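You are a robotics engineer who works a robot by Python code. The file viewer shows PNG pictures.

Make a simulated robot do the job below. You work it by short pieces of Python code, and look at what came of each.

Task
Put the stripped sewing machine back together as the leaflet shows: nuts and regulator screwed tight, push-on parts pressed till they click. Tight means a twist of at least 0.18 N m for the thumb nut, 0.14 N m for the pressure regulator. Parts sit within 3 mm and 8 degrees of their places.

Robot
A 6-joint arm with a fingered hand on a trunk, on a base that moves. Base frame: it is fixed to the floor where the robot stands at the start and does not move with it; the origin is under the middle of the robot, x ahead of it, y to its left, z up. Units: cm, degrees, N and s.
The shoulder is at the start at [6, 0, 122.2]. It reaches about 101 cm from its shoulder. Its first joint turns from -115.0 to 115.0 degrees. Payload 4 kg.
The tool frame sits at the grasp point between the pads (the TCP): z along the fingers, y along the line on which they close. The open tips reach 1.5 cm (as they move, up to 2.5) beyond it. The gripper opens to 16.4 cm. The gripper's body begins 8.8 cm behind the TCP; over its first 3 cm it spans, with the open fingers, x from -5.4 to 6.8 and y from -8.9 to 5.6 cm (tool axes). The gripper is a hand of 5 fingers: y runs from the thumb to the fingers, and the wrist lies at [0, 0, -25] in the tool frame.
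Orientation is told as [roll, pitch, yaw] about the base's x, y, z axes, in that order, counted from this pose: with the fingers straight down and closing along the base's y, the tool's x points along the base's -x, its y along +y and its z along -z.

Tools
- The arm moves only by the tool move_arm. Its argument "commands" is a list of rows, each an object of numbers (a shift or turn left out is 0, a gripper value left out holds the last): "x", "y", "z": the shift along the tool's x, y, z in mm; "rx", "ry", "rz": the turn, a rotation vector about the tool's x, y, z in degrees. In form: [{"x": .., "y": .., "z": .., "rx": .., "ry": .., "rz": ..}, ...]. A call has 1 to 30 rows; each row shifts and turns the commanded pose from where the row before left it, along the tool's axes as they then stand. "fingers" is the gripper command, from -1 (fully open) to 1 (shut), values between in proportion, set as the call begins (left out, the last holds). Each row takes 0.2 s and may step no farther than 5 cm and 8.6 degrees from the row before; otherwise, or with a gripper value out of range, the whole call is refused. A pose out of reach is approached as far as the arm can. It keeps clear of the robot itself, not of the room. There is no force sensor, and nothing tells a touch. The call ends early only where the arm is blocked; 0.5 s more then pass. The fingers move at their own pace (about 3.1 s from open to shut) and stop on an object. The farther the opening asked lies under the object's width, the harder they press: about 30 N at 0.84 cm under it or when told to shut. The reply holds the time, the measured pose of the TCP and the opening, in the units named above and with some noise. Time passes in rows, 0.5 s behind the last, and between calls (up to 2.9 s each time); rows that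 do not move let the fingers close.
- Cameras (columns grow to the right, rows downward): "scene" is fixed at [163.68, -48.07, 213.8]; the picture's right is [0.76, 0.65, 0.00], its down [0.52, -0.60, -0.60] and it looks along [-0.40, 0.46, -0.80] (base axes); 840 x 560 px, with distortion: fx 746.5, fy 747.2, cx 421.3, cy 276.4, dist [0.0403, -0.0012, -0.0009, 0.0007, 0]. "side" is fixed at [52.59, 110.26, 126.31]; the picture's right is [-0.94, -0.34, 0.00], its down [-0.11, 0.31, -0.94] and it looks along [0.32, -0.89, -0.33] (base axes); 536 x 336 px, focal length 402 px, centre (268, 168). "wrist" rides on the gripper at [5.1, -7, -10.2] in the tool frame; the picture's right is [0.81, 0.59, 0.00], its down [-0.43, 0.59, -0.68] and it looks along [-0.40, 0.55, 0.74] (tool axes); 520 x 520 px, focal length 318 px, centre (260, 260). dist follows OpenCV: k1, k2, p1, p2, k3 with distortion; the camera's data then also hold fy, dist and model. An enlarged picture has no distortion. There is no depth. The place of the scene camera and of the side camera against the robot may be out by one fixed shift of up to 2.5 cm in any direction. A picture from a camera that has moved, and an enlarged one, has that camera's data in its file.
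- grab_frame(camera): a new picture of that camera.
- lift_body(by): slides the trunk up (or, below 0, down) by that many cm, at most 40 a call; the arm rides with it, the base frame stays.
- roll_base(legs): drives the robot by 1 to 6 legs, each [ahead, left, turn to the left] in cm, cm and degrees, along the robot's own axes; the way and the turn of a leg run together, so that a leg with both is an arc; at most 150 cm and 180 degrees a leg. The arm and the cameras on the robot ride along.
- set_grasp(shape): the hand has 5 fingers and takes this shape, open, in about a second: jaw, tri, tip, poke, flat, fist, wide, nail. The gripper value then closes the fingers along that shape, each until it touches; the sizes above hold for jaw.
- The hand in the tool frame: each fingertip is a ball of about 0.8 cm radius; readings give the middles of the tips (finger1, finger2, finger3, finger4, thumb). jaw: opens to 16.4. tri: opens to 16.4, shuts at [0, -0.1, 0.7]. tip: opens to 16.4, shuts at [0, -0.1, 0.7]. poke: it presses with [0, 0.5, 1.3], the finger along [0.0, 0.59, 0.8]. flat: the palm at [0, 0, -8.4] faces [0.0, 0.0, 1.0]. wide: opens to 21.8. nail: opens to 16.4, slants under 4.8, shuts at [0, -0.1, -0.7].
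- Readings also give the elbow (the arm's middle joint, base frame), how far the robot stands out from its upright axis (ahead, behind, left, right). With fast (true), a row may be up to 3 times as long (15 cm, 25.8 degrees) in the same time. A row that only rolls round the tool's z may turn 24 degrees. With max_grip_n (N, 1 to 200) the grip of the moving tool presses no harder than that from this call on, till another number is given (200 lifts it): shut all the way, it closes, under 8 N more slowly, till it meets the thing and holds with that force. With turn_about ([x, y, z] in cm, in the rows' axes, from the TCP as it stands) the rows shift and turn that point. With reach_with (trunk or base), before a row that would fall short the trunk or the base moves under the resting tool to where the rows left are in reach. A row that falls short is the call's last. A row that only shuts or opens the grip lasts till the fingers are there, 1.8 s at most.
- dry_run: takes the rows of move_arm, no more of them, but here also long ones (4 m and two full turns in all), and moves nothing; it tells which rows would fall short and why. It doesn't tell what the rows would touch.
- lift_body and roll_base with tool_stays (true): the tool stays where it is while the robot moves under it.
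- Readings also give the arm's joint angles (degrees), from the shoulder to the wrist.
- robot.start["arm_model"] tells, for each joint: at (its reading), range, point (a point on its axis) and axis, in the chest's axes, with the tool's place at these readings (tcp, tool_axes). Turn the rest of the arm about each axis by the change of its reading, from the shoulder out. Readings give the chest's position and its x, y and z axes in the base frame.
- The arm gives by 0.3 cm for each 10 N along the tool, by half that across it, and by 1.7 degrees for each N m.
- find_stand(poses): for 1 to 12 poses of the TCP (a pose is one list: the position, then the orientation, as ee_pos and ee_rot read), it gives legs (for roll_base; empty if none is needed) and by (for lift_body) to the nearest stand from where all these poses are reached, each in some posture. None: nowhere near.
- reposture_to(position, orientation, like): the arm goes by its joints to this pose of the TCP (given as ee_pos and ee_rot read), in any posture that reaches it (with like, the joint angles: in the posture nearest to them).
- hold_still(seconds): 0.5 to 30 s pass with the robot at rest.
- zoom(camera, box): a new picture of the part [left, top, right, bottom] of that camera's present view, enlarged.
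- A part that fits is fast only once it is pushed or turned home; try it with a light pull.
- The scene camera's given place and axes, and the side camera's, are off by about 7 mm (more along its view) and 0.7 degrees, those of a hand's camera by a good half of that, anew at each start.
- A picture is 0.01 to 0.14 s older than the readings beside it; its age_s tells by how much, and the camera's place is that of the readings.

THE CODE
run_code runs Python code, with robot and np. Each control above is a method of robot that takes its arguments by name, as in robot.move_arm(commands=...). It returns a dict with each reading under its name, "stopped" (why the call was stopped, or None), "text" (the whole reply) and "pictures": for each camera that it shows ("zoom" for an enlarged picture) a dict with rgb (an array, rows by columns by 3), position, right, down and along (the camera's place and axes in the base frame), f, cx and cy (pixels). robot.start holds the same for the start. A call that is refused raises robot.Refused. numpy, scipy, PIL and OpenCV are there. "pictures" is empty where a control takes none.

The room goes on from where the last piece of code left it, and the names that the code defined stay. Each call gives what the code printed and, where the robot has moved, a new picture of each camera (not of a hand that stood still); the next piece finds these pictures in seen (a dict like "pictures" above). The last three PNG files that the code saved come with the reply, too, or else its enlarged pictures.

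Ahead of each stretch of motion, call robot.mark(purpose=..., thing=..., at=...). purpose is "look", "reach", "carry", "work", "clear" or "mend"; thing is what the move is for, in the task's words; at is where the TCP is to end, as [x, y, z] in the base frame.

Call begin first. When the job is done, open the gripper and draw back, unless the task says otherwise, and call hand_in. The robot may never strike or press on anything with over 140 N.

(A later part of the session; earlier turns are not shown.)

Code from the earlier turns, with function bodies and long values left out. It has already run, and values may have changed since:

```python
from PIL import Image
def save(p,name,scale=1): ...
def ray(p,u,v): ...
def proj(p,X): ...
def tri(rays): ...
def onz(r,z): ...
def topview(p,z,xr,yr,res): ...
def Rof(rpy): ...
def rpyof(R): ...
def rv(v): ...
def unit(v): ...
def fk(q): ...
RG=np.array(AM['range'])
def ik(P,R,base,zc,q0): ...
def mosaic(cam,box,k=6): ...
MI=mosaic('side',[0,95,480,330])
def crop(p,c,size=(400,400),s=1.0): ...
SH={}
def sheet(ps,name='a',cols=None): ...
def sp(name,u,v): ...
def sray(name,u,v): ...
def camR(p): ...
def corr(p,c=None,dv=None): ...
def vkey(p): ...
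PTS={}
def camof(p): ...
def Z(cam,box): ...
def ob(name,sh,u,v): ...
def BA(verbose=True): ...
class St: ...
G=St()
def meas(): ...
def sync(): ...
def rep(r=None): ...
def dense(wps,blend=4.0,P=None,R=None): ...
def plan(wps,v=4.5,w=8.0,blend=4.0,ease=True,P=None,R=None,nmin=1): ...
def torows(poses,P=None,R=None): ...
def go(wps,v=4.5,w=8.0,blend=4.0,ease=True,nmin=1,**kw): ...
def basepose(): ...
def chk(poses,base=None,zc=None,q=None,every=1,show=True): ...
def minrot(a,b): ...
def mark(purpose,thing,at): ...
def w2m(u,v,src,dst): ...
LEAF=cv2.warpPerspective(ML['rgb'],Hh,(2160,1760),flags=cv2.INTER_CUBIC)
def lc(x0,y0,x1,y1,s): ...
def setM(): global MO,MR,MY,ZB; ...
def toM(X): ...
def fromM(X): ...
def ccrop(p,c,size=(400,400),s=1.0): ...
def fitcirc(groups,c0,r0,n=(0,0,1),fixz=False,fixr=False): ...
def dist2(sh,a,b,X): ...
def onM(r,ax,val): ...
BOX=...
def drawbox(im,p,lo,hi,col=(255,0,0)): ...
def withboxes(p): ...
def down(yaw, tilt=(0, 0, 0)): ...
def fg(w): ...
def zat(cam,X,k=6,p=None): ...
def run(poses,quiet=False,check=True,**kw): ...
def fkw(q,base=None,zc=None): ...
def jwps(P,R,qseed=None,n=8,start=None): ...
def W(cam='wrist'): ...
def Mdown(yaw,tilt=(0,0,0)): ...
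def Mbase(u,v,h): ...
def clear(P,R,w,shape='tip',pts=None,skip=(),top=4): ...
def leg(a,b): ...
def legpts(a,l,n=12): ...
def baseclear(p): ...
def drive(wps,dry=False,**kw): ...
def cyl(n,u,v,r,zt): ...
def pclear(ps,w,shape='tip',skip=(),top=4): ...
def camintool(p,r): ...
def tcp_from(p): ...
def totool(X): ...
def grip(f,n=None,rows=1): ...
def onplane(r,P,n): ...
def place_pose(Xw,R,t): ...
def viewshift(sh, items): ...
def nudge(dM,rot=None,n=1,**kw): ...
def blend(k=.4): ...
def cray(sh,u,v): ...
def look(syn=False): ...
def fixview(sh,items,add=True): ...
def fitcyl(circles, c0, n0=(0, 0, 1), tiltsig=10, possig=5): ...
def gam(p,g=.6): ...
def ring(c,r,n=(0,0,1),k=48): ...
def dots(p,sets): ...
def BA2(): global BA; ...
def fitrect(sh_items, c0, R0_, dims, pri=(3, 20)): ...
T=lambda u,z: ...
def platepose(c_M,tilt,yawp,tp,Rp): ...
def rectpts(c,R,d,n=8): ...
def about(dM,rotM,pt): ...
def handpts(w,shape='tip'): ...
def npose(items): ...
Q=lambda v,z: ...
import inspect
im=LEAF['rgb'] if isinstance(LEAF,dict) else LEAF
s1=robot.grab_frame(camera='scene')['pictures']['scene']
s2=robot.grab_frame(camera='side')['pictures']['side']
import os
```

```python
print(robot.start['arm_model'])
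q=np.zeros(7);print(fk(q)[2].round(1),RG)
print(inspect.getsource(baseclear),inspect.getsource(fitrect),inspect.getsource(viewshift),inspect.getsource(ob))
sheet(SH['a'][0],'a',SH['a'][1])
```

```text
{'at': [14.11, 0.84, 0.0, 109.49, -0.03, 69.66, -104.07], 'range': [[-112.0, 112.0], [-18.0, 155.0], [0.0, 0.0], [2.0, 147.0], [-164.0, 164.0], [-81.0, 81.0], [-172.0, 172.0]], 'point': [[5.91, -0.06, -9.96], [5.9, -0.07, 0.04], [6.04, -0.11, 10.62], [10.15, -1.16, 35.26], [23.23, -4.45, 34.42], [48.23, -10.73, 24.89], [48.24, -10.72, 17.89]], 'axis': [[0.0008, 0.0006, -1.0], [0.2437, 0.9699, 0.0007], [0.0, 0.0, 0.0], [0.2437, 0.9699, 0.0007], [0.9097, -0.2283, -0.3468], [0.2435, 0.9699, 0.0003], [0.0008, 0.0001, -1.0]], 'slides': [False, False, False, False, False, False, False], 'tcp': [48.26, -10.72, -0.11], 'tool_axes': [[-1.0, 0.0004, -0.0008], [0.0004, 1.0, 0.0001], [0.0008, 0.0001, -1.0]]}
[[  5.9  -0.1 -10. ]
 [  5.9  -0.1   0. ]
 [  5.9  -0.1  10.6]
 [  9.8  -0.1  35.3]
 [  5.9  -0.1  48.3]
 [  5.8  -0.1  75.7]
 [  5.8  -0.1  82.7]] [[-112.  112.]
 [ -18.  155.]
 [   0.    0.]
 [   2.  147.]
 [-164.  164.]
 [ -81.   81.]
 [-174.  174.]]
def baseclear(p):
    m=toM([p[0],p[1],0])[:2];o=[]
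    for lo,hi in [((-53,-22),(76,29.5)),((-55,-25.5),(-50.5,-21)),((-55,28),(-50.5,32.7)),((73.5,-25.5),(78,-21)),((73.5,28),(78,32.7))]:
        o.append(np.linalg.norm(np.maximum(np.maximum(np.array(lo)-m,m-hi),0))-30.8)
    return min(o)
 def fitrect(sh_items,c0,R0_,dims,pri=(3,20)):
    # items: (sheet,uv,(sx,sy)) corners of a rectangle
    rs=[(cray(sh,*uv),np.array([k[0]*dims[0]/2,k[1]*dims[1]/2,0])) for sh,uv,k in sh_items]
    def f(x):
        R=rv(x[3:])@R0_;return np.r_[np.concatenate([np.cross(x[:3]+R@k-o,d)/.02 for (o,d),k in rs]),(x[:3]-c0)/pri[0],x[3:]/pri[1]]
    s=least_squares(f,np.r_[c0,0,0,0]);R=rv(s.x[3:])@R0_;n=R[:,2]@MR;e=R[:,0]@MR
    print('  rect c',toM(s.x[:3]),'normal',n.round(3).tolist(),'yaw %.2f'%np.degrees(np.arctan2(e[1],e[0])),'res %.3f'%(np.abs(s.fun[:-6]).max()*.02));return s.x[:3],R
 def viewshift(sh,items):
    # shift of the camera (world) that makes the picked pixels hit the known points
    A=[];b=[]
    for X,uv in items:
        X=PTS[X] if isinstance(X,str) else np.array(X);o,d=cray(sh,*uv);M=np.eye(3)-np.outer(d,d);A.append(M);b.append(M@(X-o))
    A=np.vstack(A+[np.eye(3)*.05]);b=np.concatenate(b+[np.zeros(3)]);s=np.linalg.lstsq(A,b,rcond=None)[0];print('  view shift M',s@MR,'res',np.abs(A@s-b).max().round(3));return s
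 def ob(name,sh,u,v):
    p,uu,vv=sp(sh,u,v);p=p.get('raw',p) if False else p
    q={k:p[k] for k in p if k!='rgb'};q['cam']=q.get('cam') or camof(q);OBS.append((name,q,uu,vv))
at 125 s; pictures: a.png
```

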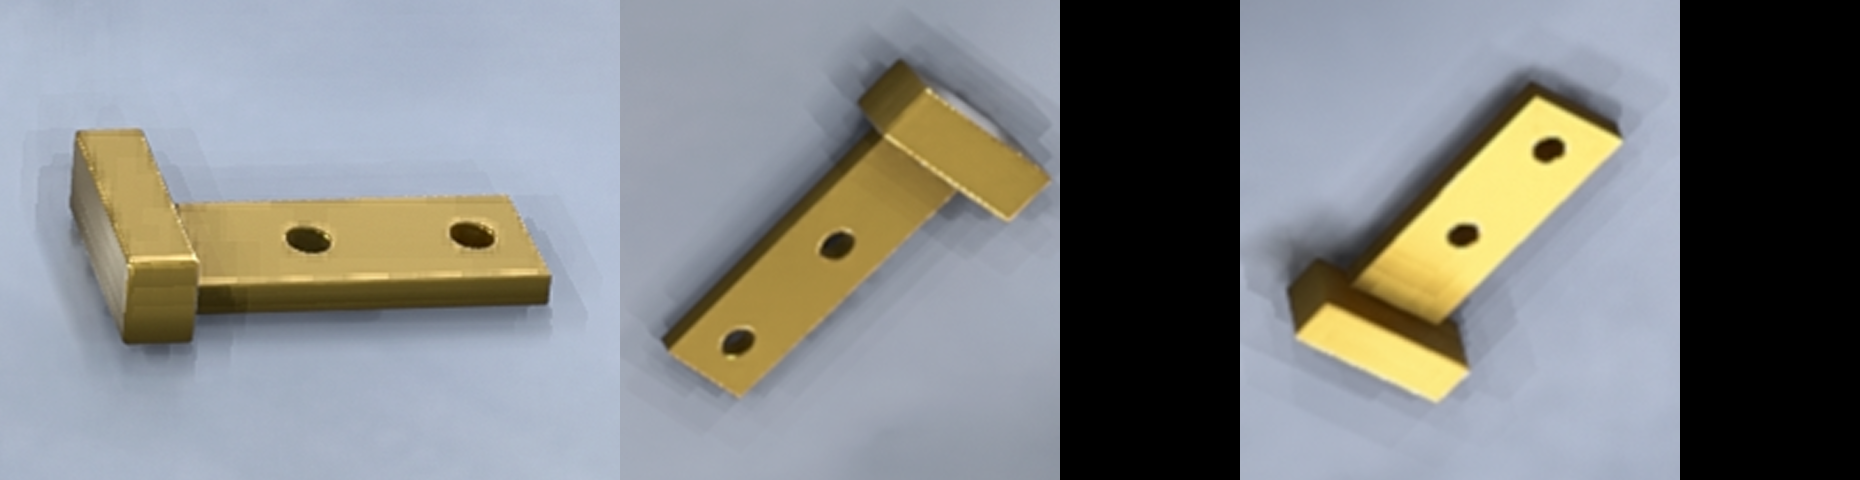

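```python
C={'fo_back':[(77,131),(1050,180),(1297,338)],'fi_back':[(141,129),(1008,220),(1333,302)],'fi_front':[(197,260),(885,135),(1470,370)],'fo_front':[(130,263),(930,88),(1437,403)],
'be_back':[(510,196),(739,398),(1535,95)],'be_front':[(550,275),(670,350),(1622,143)],'h1':[(309,239),(837,244),(1463,235)],'h2':[(472,235),(738,342),(1549,150)]}
GC={}
for k,v in C.items():
    X,e=tri([cray('a',*uv) for uv in v]);GC[k]=X;print(k,toM(X),e)
ex=unit((GC['h1']-GC['h2'])*[1,1,0]);ey=np.cross([0,0,1],ex)
for k,X in GC.items(): print(k,np.array([(X-GC['h1'])@ex,(X-GC['h1'])@ey,X[2]]).round(2))
sheet(SH['b'][0],'b',SH['b'][1])
```

```text
fo_back [-34.77  15.27  76.36] [0.1  0.06 0.06]
fi_back [-35.85  14.92  76.34] [0.12 0.05 0.15]
fi_front [-37.01  18.59  76.37] [0.12 0.04 0.09]
fo_front [-35.92  18.98  76.37] [0.08 0.02 0.08]
be_back [-42.01  13.68  75.32] [0.08 0.06 0.03]
be_front [-42.67  15.98  75.38] [0.09 0.04 0.06]
h1 [-38.74  16.    75.36] [0.08 0.03 0.06]
h2 [-41.41  15.13  75.37] [0.1  0.05 0.06]
fo_back [ 3.55 -1.92 76.36]
fi_back [ 2.42 -1.92 76.34]
fi_front [ 2.44  1.94 76.37]
fo_front [ 3.6   1.97 76.37]
be_back [-3.83 -1.2  75.32]
be_front [-3.74  1.19 75.38]
h1 [ 0.    0.   75.36]
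h2 [-2.81  0.   75.37]
at 125 s; pictures: b.png
```

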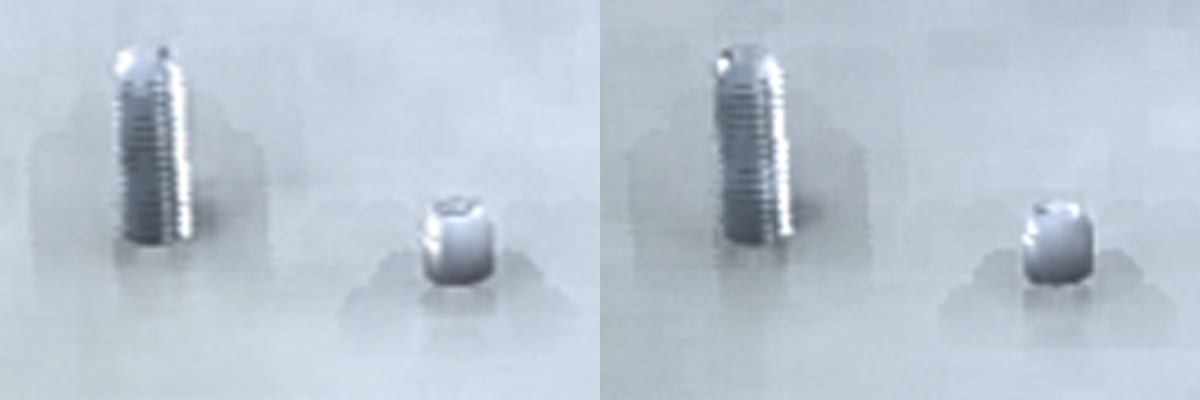

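```python
a=gam(ccrop(MI,fromM([7.5,-1,97.7]),(600,600),4.0),1.6) if True else None
b=zat('side',G.P+[0,0,12],5)
c=gam(ccrop(MI,fromM([-16.5,0.7,90.5]),(600,600),4.0),1.6)
sheet([a,b,c],'c');print(MI['rgb'].shape,MI['f'],b['rgb'].shape)
```

```text
(1409, 2879, 3) 2409.7000000000003 (336, 536, 3)
at 125 s; pictures: c.png
```

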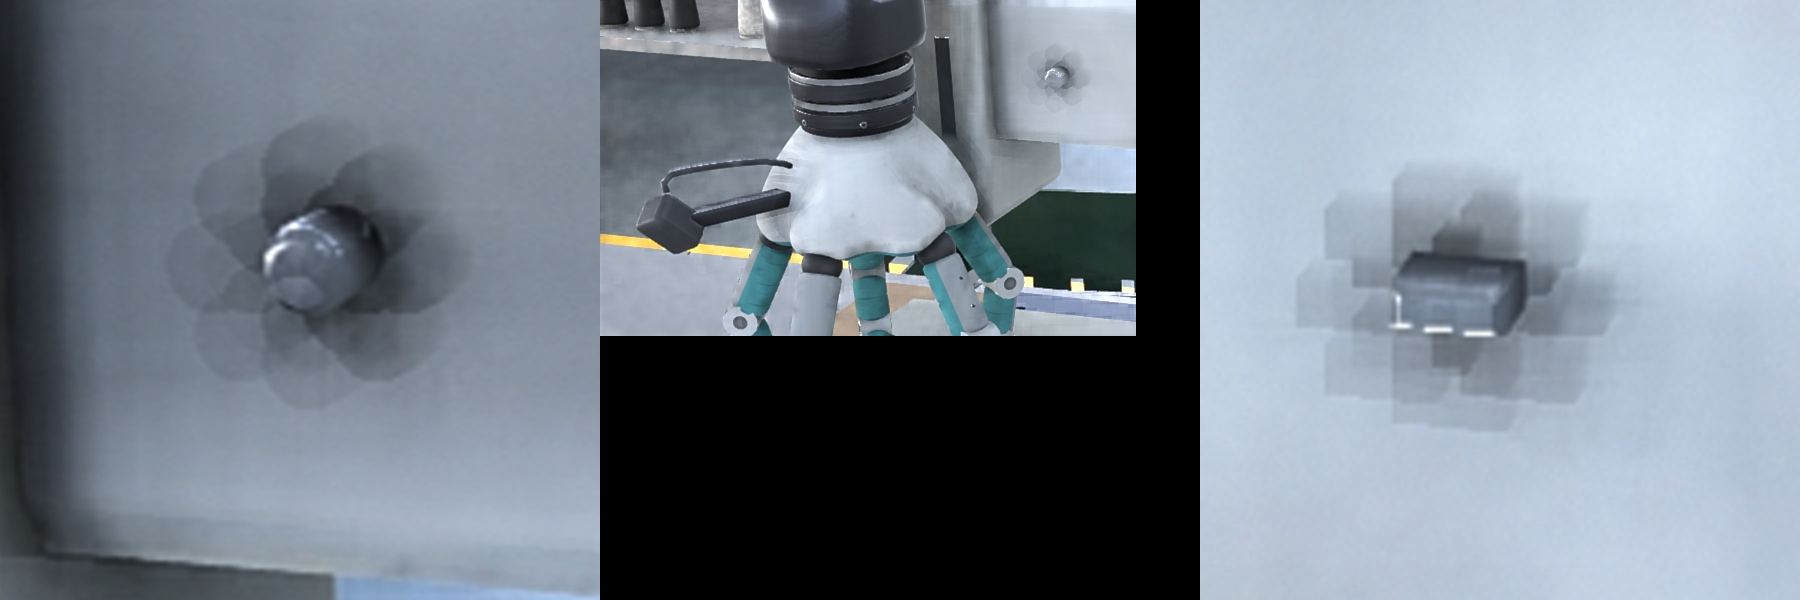

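```python
b0=onM(cray('c',342,245),1,-1.0);print('tension base',b0,'tip by u',onM(cray('c',296,281),0,b0[0]),'by z',onM(cray('c',296,281),2,b0[2]))
b1=onM(cray('c',1468,272),1,0.7);print('dial base',b1,'tip',onM(cray('c',1446,312),0,b1[0]),onM(cray('c',1446,312),2,b1[2]))
BOX['tstud']=([b0[0]-.5,-1,b0[2]-.5],[b0[0]+.5,0.5,b0[2]+.5]);BOX['dpeg']=([b1[0]-.7,.7,b1[2]-.4],[b1[0]+.7,2,b1[2]+.4])
src=inspect.getsource(handpts).replace("for z in(-9.7,-11,-12.3):","for z,rr in((-9.7,4.3),(-11,3.8),(-12.3,2.9)):").replace("4.3*np.cos(np.radians(a)),4.3*np.sin(np.radians(a))","rr*np.cos(np.radians(a)),rr*np.sin(np.radians(a))").replace("S.append([0,0,z,4.4,6])","S.append([0,0,z,3.4 if z>-19 else 4.4,6])")
exec(src)
ps=plan([(G.P+MR@[0,1.2,1.5],Mdown(0),1.0),(fromM([14,9.5,88]),Mdown(6),3),(fromM([11,14,93]),Mdown(40))],v=4.0)
pclear(ps,8,'jaw')
st=Mbase(-24,-57,90)
chk([(fromM([-36.8,16.6,76.5]),Mdown(72)),(fromM([7.06,5.5,82.8]),Mdown(54))],base=st,zc=122.2);
drive([st],dry=True)
```

```text
tension base [ 6.96 -1.   98.35] tip by u [ 6.96  0.16 98.25] by z [ 6.79  0.5  98.35]
dial base [-16.16   0.7   90.77] tip [-16.16   1.65  90.67] [-16.22   1.91  90.77]
8 rows, ikerr 0.00 q end [  7.  57.   0.  68.  -0.  55. 134.] min [  7.  56.   0.  68.  -0.  40. 134.] max [ 11.  58.   0.  83.  -0.  55. 170.] [(0.7, 'head', 'f3', 0), (0.74, 'head', 'f2', 0), (0.96, 'head', 'palm', 0), (1.7, 'bed', 'f1', 0)]
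0 [61.1 35.  76.5] [-11.  80.   0.  50.  -0.  50. 119.] e0.00
1 [105.8  27.9  82.8] [29. 64.  0. 71. -0. 44. 97.] e0.00
[2.03, 28.55, -1.78] clear 4.2
at 125 s; pictures: none, as the robot has not moved
```

```python
mark('clear','slide plate',ps[-1][0]);run(ps)
look()
sheet([G.w,zat('wrist',fromM([3.6,5.5,81.5]),4,G.w),zat('wrist',fromM([14.5,2,81]),2,G.w)],'c')
```

```text
t 127.3 pos [108.95  36.72  93.27] rot [-0.2, -0.1, -134.5] w 8.0 err [ 0.01 -0.03  0.27] [0.07 0.21 0.3 ] q [7.6, 56.4, 0.0, 68.5, 0.4, 54.8, 133.7] stop None
  true M [10.9  14.04 93.3 ] z-axis [-0.004, 0.004, -1.0] yaw 40.2 dev [-0.1   0.04  0.3 ] [0.23 0.24 0.23] w 8.0
at 127 s; pictures: scene, wrist, side, c.png
```

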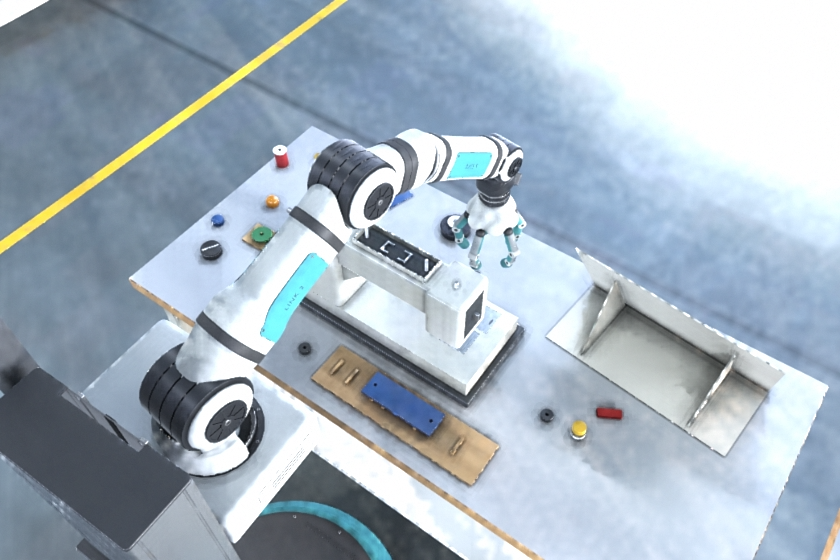

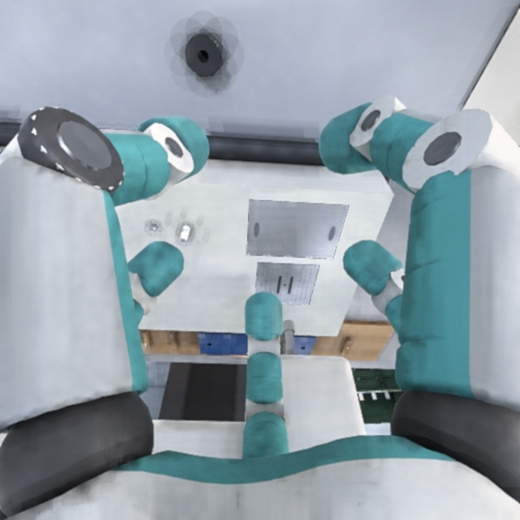

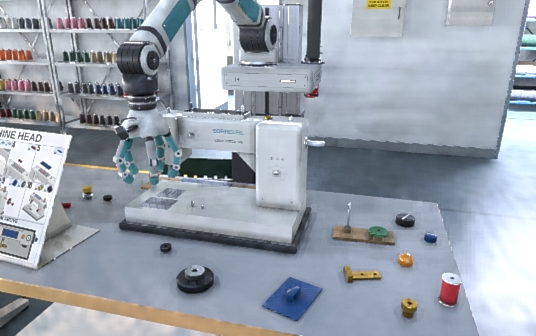

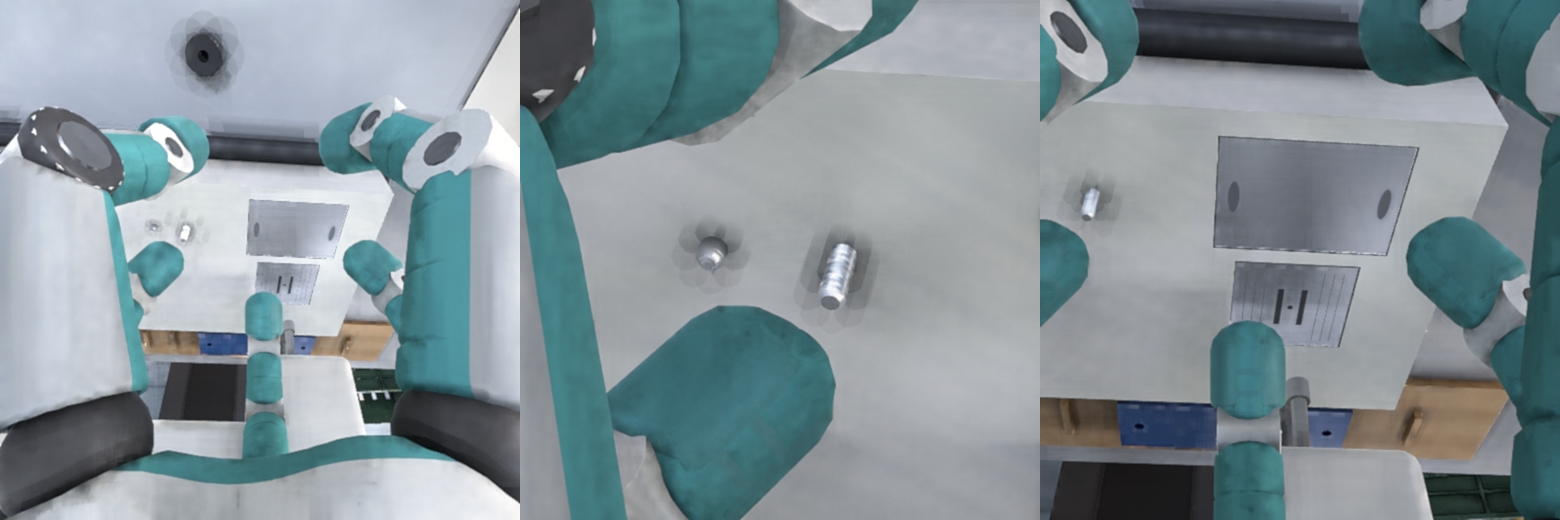

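```python
print({k:toM(v).round(2).tolist() for k,v in PTS.items()})
zs=zat('wrist',fromM([3.6,5.5,81.5]),6,G.w);zn=zat('wrist',fromM([4.5,21,76]),6,G.w)
ss=zat('side',fromM([3.6,5.5,81.7]),6);sn=zat('side',fromM([4.5,21,75.5]),6)
sheet([zs,zn,crop(ss,fromM([3.6,5.5,81.7]),(520,520),3),crop(sn,fromM([4.5,21,75.5]),(520,520),3)],'c',2)
MW4=mosaic('wrist',[90,170,400,330],4) if False else None
G.wS=G.w
```

```text
{'bedBL': [21.99, -9.96, 81.0], 'bedBR': [-21.77, -9.76, 81.0], 'bedFL': [21.9, 9.93, 81.0], 'bedFR': [-22.13, 9.79, 81.0], 'boardA': [-45.53, -5.14, 75.57], 'boardB': [-45.8, 0.74, 75.57], 'bobT': [37.65, -21.04, 75.95], 'brass': [-12.44, -4.83, 103.34], 'dialA': [-49.78, -13.7, 76.82], 'dialB': [-47.83, -10.23, 76.82], 'fp1': [-31.24, 22.8, 75.09], 'fp2': [-28.02, 33.23, 75.09], 'fp3': [-20.67, 30.91, 75.09], 'fp4': [-23.91, 20.5, 75.09], 'gPin0': [2.18, 5.46, 81.0], 'gStud0': [5.0, 5.45, 81.0], 'npBL': [17.51, -4.22, 81.01], 'npBR': [11.44, -4.24, 81.0], 'npFL': [17.49, 1.85, 81.0], 'npFR': [11.41, 1.82, 81.0], 'nutAT': [37.44, -3.8, 76.3], 'nutBT': [-12.67, -20.02, 76.31], 'pegT': [-41.74, -1.91, 77.2], 'pinT': [-34.22, -1.49, 83.79], 'regT': [-47.38, 26.1, 77.5], 'rimBL': [9.69, -7.43, 103.97], 'rimBR': [-6.97, -7.53, 103.97], 'rimFL': [9.85, -2.12, 103.98], 'rimFR': [-6.88, -2.2, 103.98], 'slBL': [18.61, 2.66, 81.0], 'slBR': [10.31, 2.66, 81.0], 'slFL': [18.6, 8.76, 81.0], 'slFR': [10.41, 8.74, 81.0], 'spoolT': [-55.08, 20.08, 80.18], 'studL': [8.43, -4.82, 105.87], 'studR': [-5.57, -4.8, 105.87], 'studReg': [15.12, -4.8, 104.13], 'studSp': [-18.24, -4.85, 103.77], 'tensT': [44.18, -3.6, 78.49], 'tip0': [-62.57, -29.68, 121.28], 'tip1': [-58.36, -19.99, 121.26], 'tip2': [-47.53, -20.72, 121.26], 'tip3': [-45.21, -31.31, 121.3], 'tip4': [-54.46, -36.91, 121.28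], 'wheelT': [-5.57, 27.48, 77.98], 'gH1': [-38.68, 16.06, 75.4], 'gH2': [-41.35, 15.22, 75.43], 'bd3': [32.97, -24.7, 75.56], 'bd4': [32.94, -14.83, 75.57], 'cv1': [4.89, -16.07, 77.19], 'cv2': [4.91, -21.66, 77.18], 'cv3': [21.82, -21.7, 77.18], 'cv4': [21.79, -16.13, 77.19], 'cvH1': [6.29, -18.86, 77.19], 'cvH2': [20.3, -18.9, 77.19], 'np1': [-5.11, -18.43, 76.78], 'np2': [-4.2, -24.38, 76.78], 'np3': [1.71, -23.52, 76.78], 'np4': [0.85, -17.62, 76.78], 'sp1': [22.85, -15.06, 75.96], 'sp2': [22.86, -23.25, 76.05], 'sp3': [28.61, -23.21, 77.45], 'sp4': [28.68, -15.08, 77.35], 'npC': [-1.7, -21.01, 76.79]}
at 127 s; pictures: c.png
```

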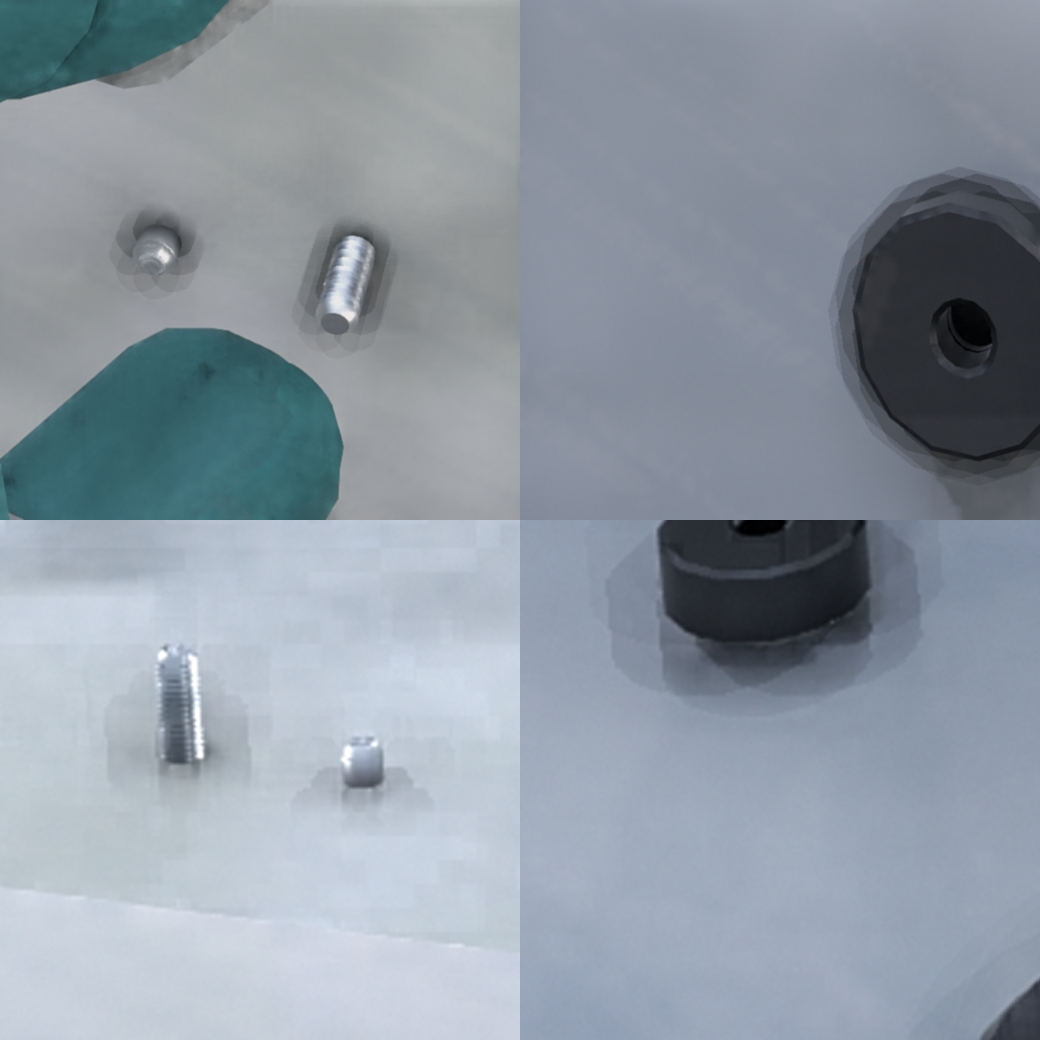

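```python
for n,a,b in [('gStudT',(336,323),(176,649)),('gPinT',(152,268),(363,739)),('nutCT',(964,338),(763,520))]:
    X,e=tri([cray('c',*a),cray('c',*b)]);print(n,toM(X),e);PTS[n]=X;ob(n,'c',*a);ob(n,'c',*b)
print(toM(onz(cray('c',358,250),81)),toM(onz(cray('c',160,243),81)))
c=toM(PTS['nutCT']);cyl('nutC',c[0],c[1],1.3,76.3)
mark('reach','seam guide',fromM([-18,15,93]))
drive([Mbase(-24,-57,90)])
look()
sheet([G.w,zat('wrist',GC['h1'],3,G.w)],'c')
```

```text
gStudT [ 4.93  5.46 82.73] [0.05 0.05]
gPinT [ 2.12  5.43 81.66] [0.05 0.05]
nutCT [ 6.41 17.66 76.32] [0.02 0.02]
[ 4.91  5.39 81.  ] [ 2.03  5.32 81.  ]
[2.0, 28.54, -1.78] clear 4.2
base M [-23.29 -57.13] 90.2 tcp M [-14.96  15.33  93.26] None 129.6
  true M [-14.91  15.18  93.31] z-axis [-0.004, 0.004, -1.0] yaw 38.7 dev [ 0.05 -0.15  0.05] [ 0.02  0.06 -0.15] w 8.01
at 130 s; pictures: scene, wrist, side, c.png
```

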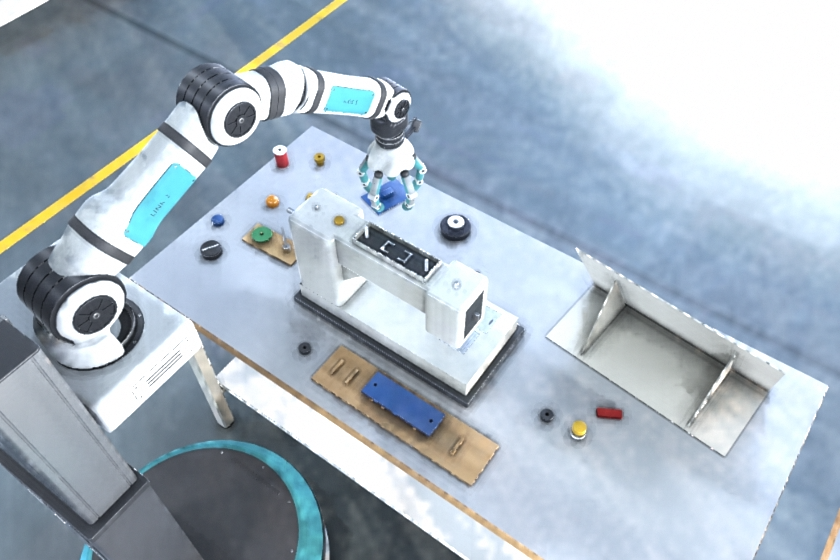

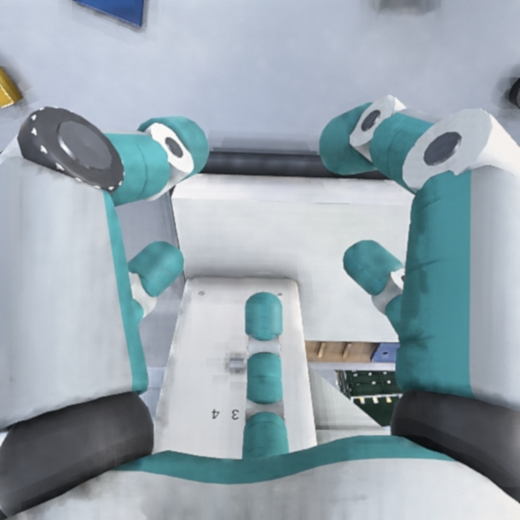

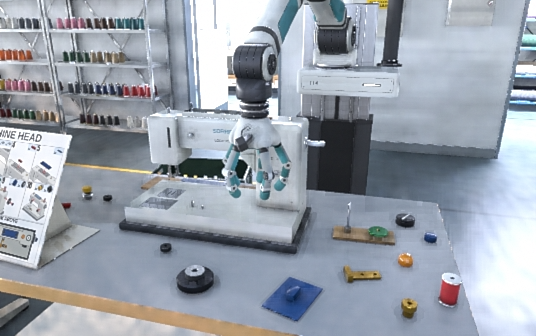

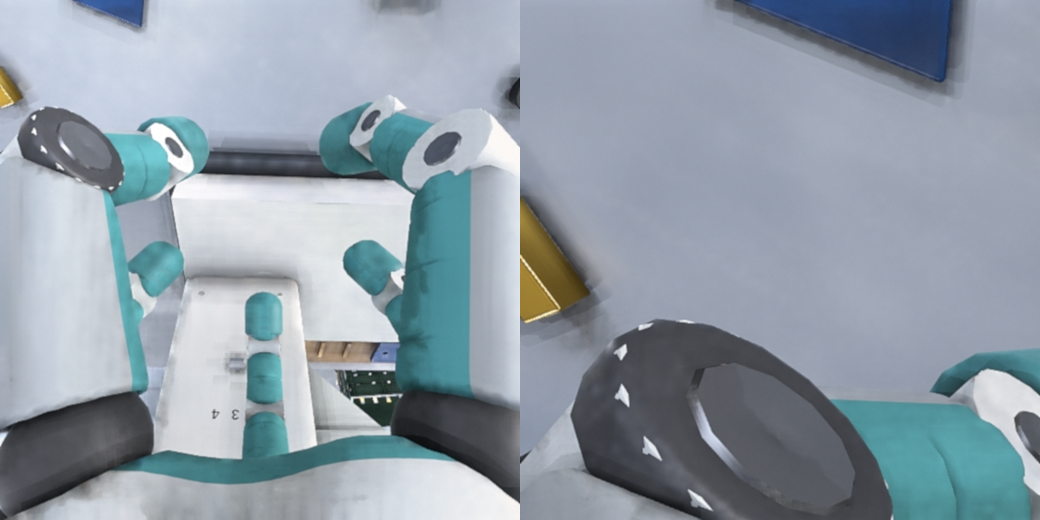

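```python
G.zDial=zat('wrist',fromM([-16.16,1.2,90.77]),6,G.w);G.wDial=G.w
blend(1)
gax=np.degrees(np.arctan2(*(ex@MR)[1::-1]));print(gax)
Pg=GC['h1']+ex*2.06;Pg[2]=76.5;Rg=Mdown(54+gax)
ps=plan([(Pg+MR@[3,0,10],Mdown(66),6),(Pg+[0,0,3.0],Rg)])
pclear(ps,8,'jaw')
mark('reach','seam guide',Pg);run(ps,fingers=fg(6.6))
look()
sheet([G.w,zat('wrist',GC['h1']+ex*.5,2.2,G.w),G.zDial],'c')
```

```text
17.953453773367766
8 rows, ikerr 0.00 q end [-11.  76.   0.  52.  -0.  51. 119.] min [-11.  57.   0.  52.  -0.  51. 119.] max [  5.  76.   0.  69.   0.  54. 133.] [(3.12, 'table', 'f1', 7), (3.12, 'table', 'f2', 7), (3.12, 'table', 'f3', 7), (3.12, 'table', 'f4', 7)]
t 132.2 pos [61.47 35.12 79.44] rot [0.1, 0.2, -102.7] w 6.59 err [ 0.36  0.08 -0.06] [ 0.17 -0.14  0.14] q [-10.8, 75.6, 0.0, 53.4, -0.1, 50.6, 119.0] stop None
  true M [-36.5   16.62  79.45] z-axis [-0.0, 0.005, -1.0] yaw 72.0 dev [ 0.28 -0.02 -0.05] [ 0.29  0.   -0.  ] w 6.59
at 132 s; pictures: scene, wrist, side, c.png
```

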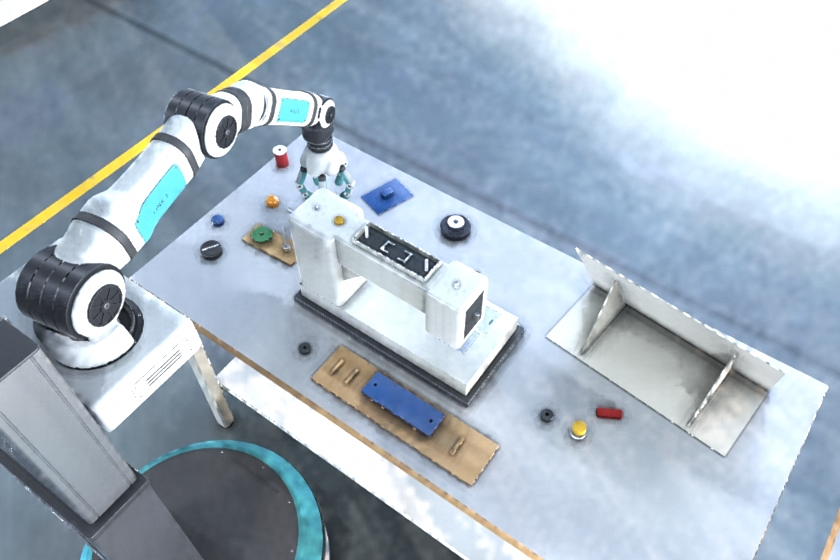

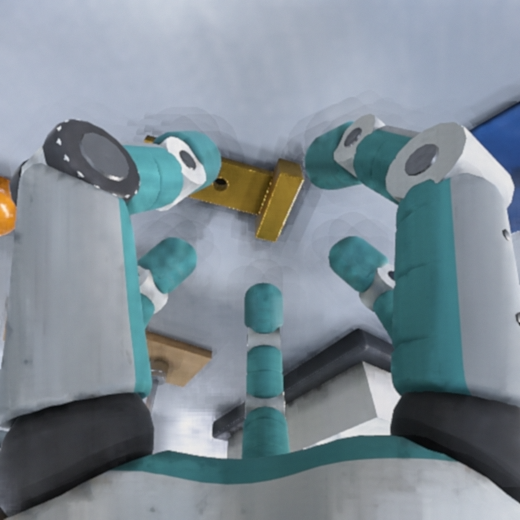

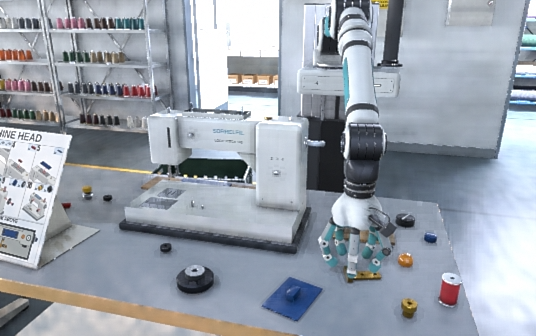

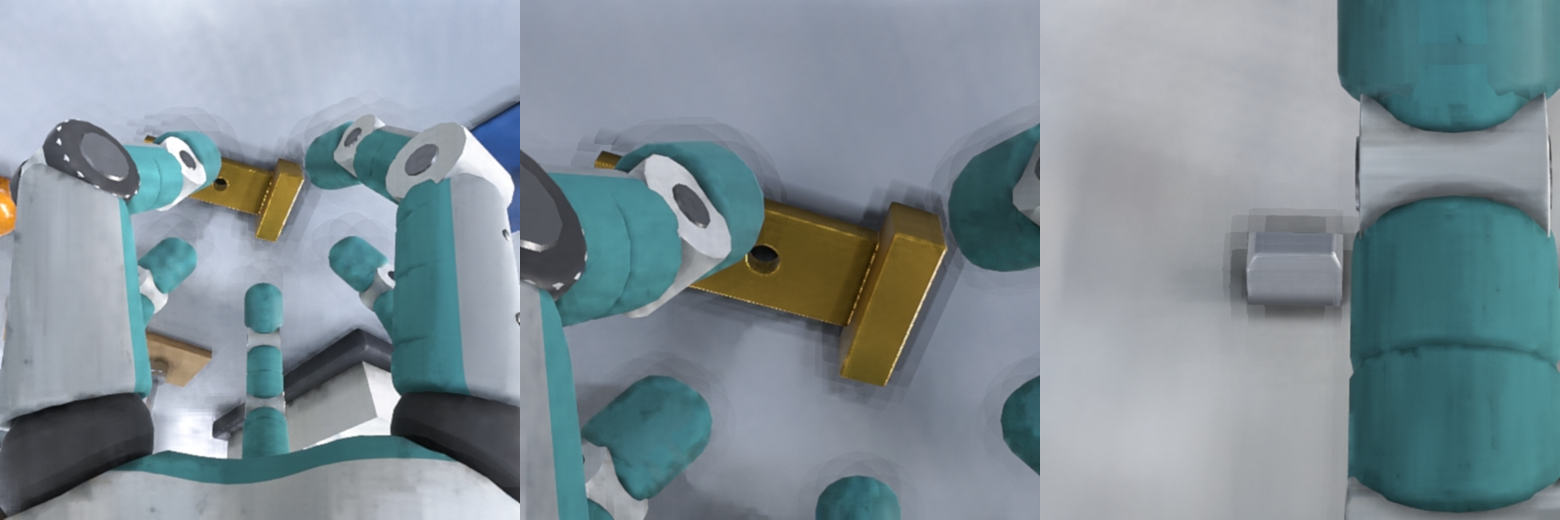

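```python
fi={'fi_front':(893,234),'fo_front':(946,246),'fo_back':(886,386),'fi_back':(840,377)}
for k,uv in fi.items(): print(k,toM(onz(cray('c',*uv),76.35)),toM(GC[k]))
print(toM(onz(cray('c',763,260),75.35)),toM(GC['h1']))
c,Rr=fitrect([('c',fi['fi_front'],(-1,1)),('c',fi['fo_front'],(1,1)),('c',fi['fo_back'],(1,-1)),('c',fi['fi_back'],(-1,-1))],GC['h1']+ex*3+[0,0,1],MR@rv([0,0,18]),(1.2,4.0),(3,1))
print(G.r['fingertips'])
```

```text
fi_front [-36.91  18.53  76.35] [-37.01  18.59  76.37]
fo_front [-35.83  18.96  76.35] [-35.92  18.98  76.37]
fo_back [-34.53  15.21  76.35] [-34.77  15.27  76.36]
fi_back [-35.63  14.79  76.35] [-35.85  14.92  76.34]
[-38.58  15.92  75.35] [-38.74  16.    75.36]
  rect c [-35.65  16.8   76.2 ] normal [0.015, 0.008, 1.0] yaw 18.96 res 0.017
[[3.83, -1.24, 0.54], [2.38, 3.31, 0.65], [-2.39, 3.27, 0.52], [-3.97, -1.28, 0.65], [0.03, -4.1, 0.73]]
at 132 s; pictures: none, as the robot has not moved
```

```python
go([(G.P+MR@[-0.11,-0.04,-2.92],rv([0,0,.7])@G.R)],v=1.6,quiet=True)
grip(fg(3.9),8,rows=2)
look()
sheet([G.w,zat('wrist',GC['h1']+ex*.5,2.2,G.w),zat('side',GC['h1']+ex*.5,6)],'c')
```

```text
w 4.39 [[2.46, -0.86, 0.51], [1.33, 1.75, 0.41], [-1.53, 2.25, 0.54], [-2.45, -0.55, 0.38], [0.04, -2.66, 0.55]] None 134.6
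  true M [-36.81  16.77  76.55] z-axis [-0.001, 0.003, -1.0] yaw 72.5 dev [ 0.08  0.18 -0.03] [ 0.2   0.03 -0.18] w 4.39
at 135 s; pictures: scene, wrist, side, c.png
```

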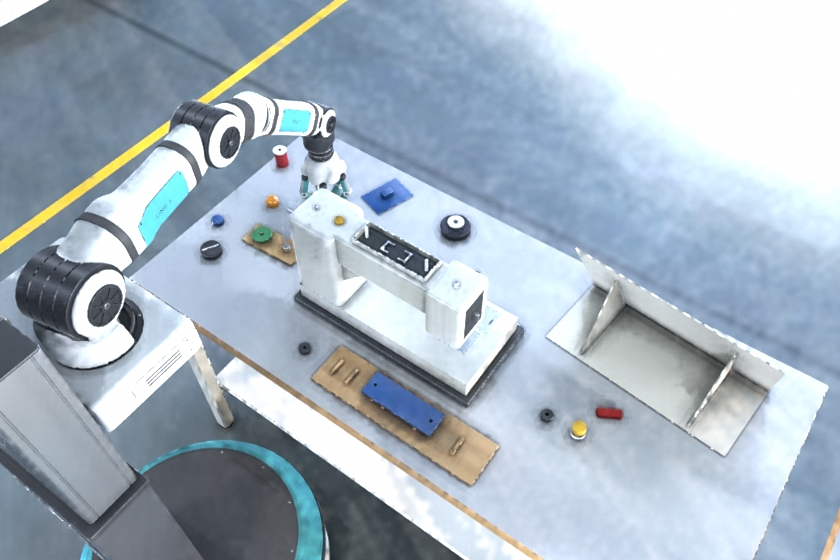

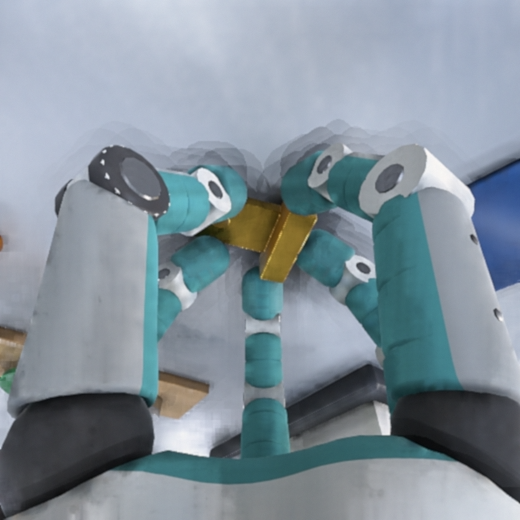

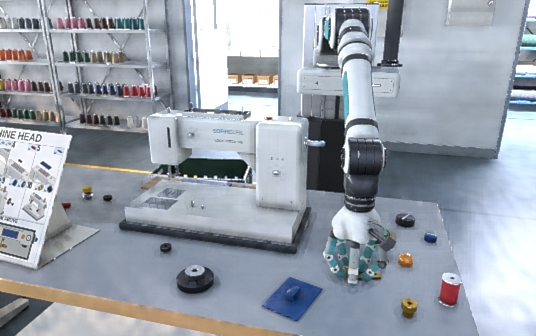

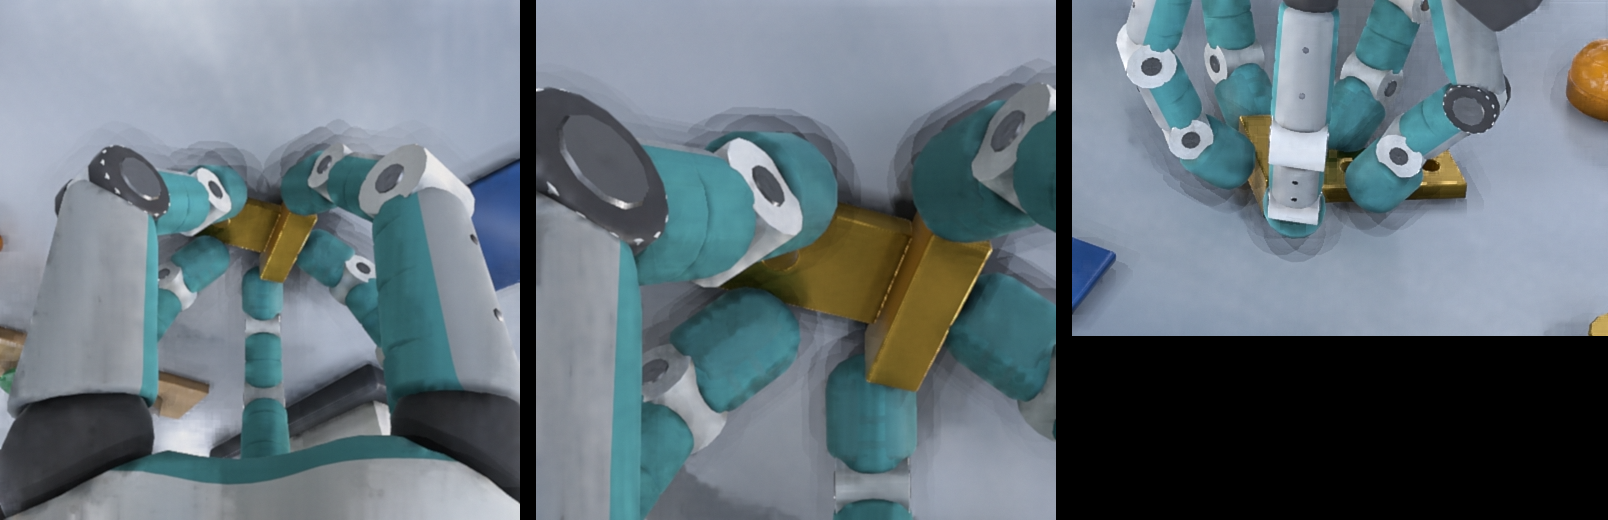

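```python
Pst=(PTS['gStud0']+PTS['gStudT'])/2;mark('carry','seam guide',fromM([7.06,5.45,82.8]))
go([(G.P+MR@[0.5,0,4],G.R)],v=1.5,quiet=True)
look();print(G.r['fingertips'])
sheet([zat('wrist',G.aP+[0,0,-.5],2.2,G.w),zat('side',G.aP+[0,0,-.5],6)],'c')
```

```text
true M [-36.36  16.92  80.42] z-axis [0.001, 0.006, -1.0] yaw 72.4 dev [ 0.03  0.33 -0.16] [ 0.33 -0.05 -0.2 ] w 4.31
[[2.47, -0.99, 0.57], [1.29, 1.76, 0.27], [-1.63, 2.12, 0.51], [-2.45, -0.55, 0.38], [0.03, -2.55, 0.44]]
at 136 s; pictures: scene, wrist, side, c.png
```

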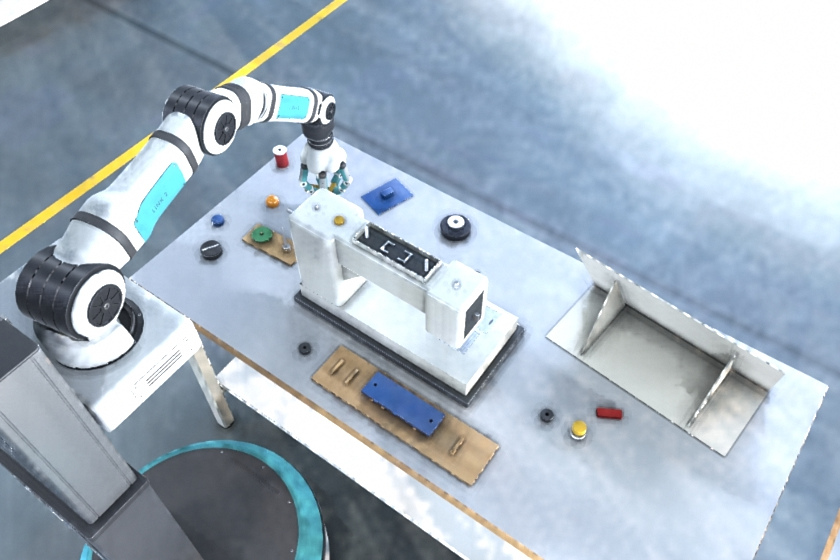

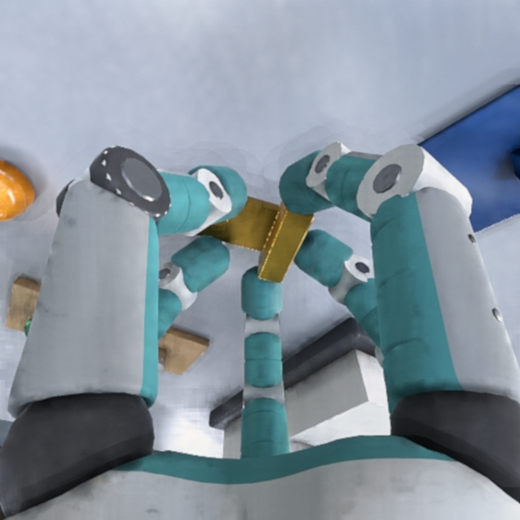

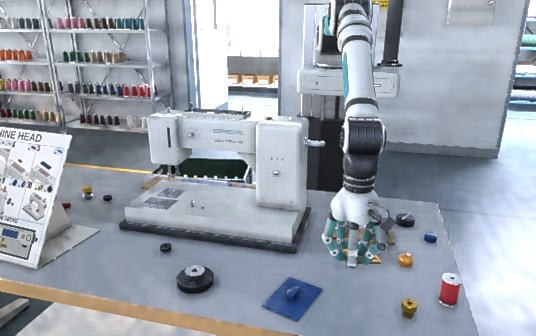

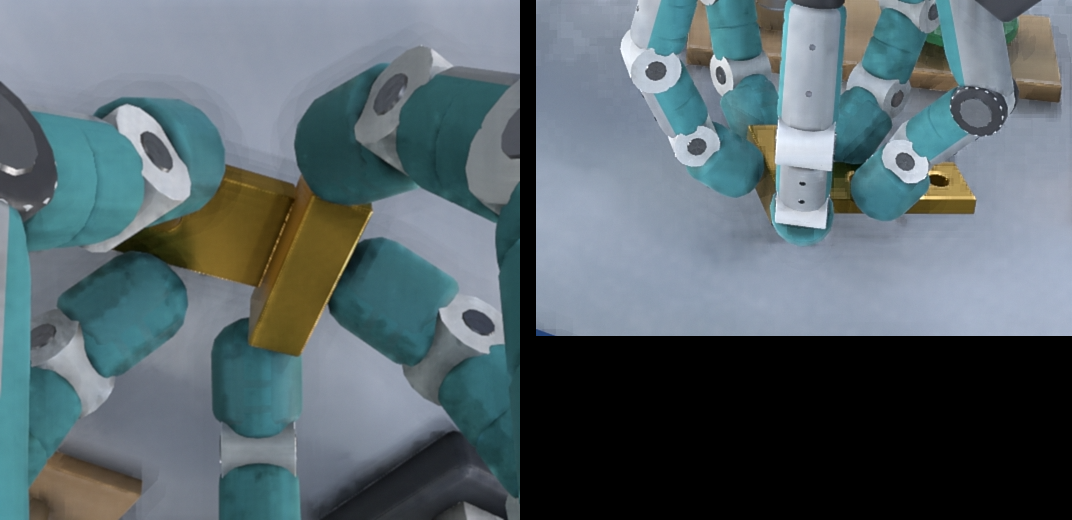

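```python
Ph=fromM([7.03,5.45,85.2]);Rh=Mdown(54)
ps=plan([(fromM([-27,15,87.5]),Mdown(68),6),(fromM([3,11,88]),Mdown(55),4),(Ph+MR@[0,0.6,1.2],Rh,1),(Ph,Rh)],v=4.2)
pclear(ps,4.3,'jaw',top=6)
run(ps);look()
sheet([zat('wrist',G.aP+MR@[-1,0,-2],2.4,G.w),zat('side',G.aP+MR@[-1.5,0,-1.8],6)],'c')
```

```text
14 rows, ikerr 0.00 q end [28. 61.  0. 73. -0. 45. 98.] min [-9. 60.  0. 58. -0. 45. 98.] max [ 28.  72.   0.  73.  -0.  51. 118.] [(0.55, 'head', 'palm', 13), (0.57, 'tstud', 'palm', 12), (0.84, 'head', 'f3', 13), (0.87, 'arm', 'palm', 13), (1.23, 'arm', 'f3', 13), (1.37, 'gstud', 'thumb', 13)]
t 140.0 pos [105.84  27.87  85.12] rot [0.0, -0.2, -120.5] w 4.27 err [ 0.08 -0.01 -0.08] [-0.17  0.1   0.3 ] q [28.4, 61.2, 0.0, 73.2, 0.0, 45.7, 97.5] stop None
  true M [ 7.04  5.5  84.98] z-axis [-0.001, -0.003, -1.0] yaw 54.3 dev [ 0.01  0.05 -0.22] [-0.15  0.06  0.3 ] w 4.27
at 140 s; pictures: scene, wrist, side, c.png
```

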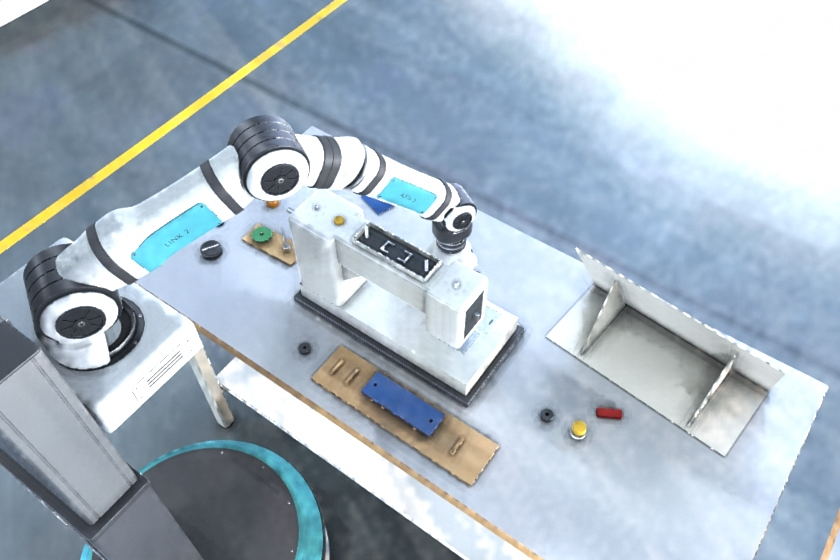

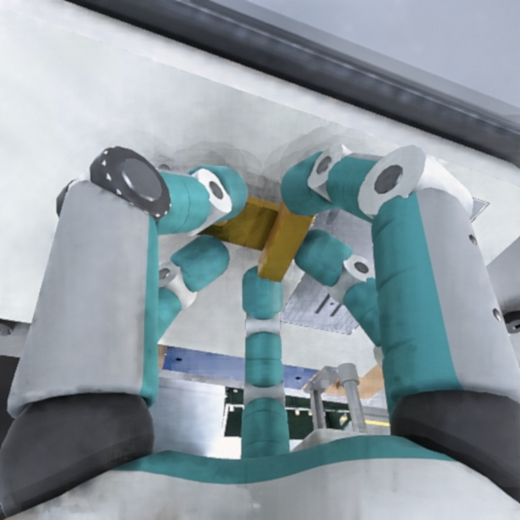

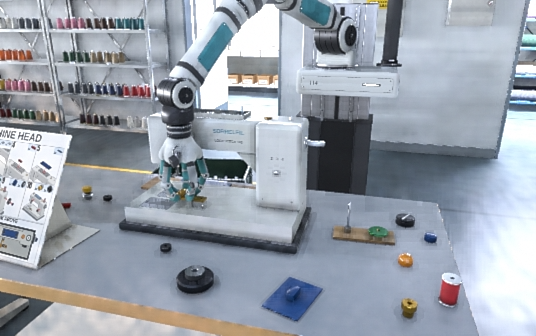

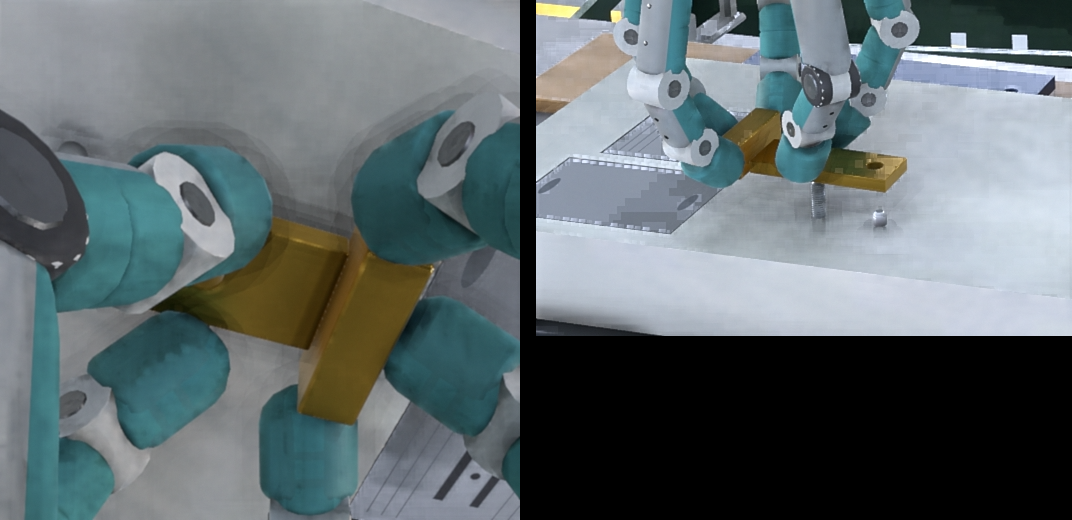

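```python
zs=zat('side',G.aP+MR@[-1.8,0,-1.8],6)
zw=zat('wrist',G.aP+MR@[0,0,-.5],3.2,G.w)
z2=zat('wrist',PTS['gPin0'],6,G.w);z3=zat('wrist',fromM([14.45,-1.2,81]),4,G.w)
sheet([gam(crop(zs,G.aP+MR@[-2.0,0,-1.9],(1040,620),4),.9),gam(zw,.7),z2,z3][:1],'a')
sheet([gam(zw,.7),z2,z3],'b')
```

```text
at 140 s; pictures: a.png, b.png
```

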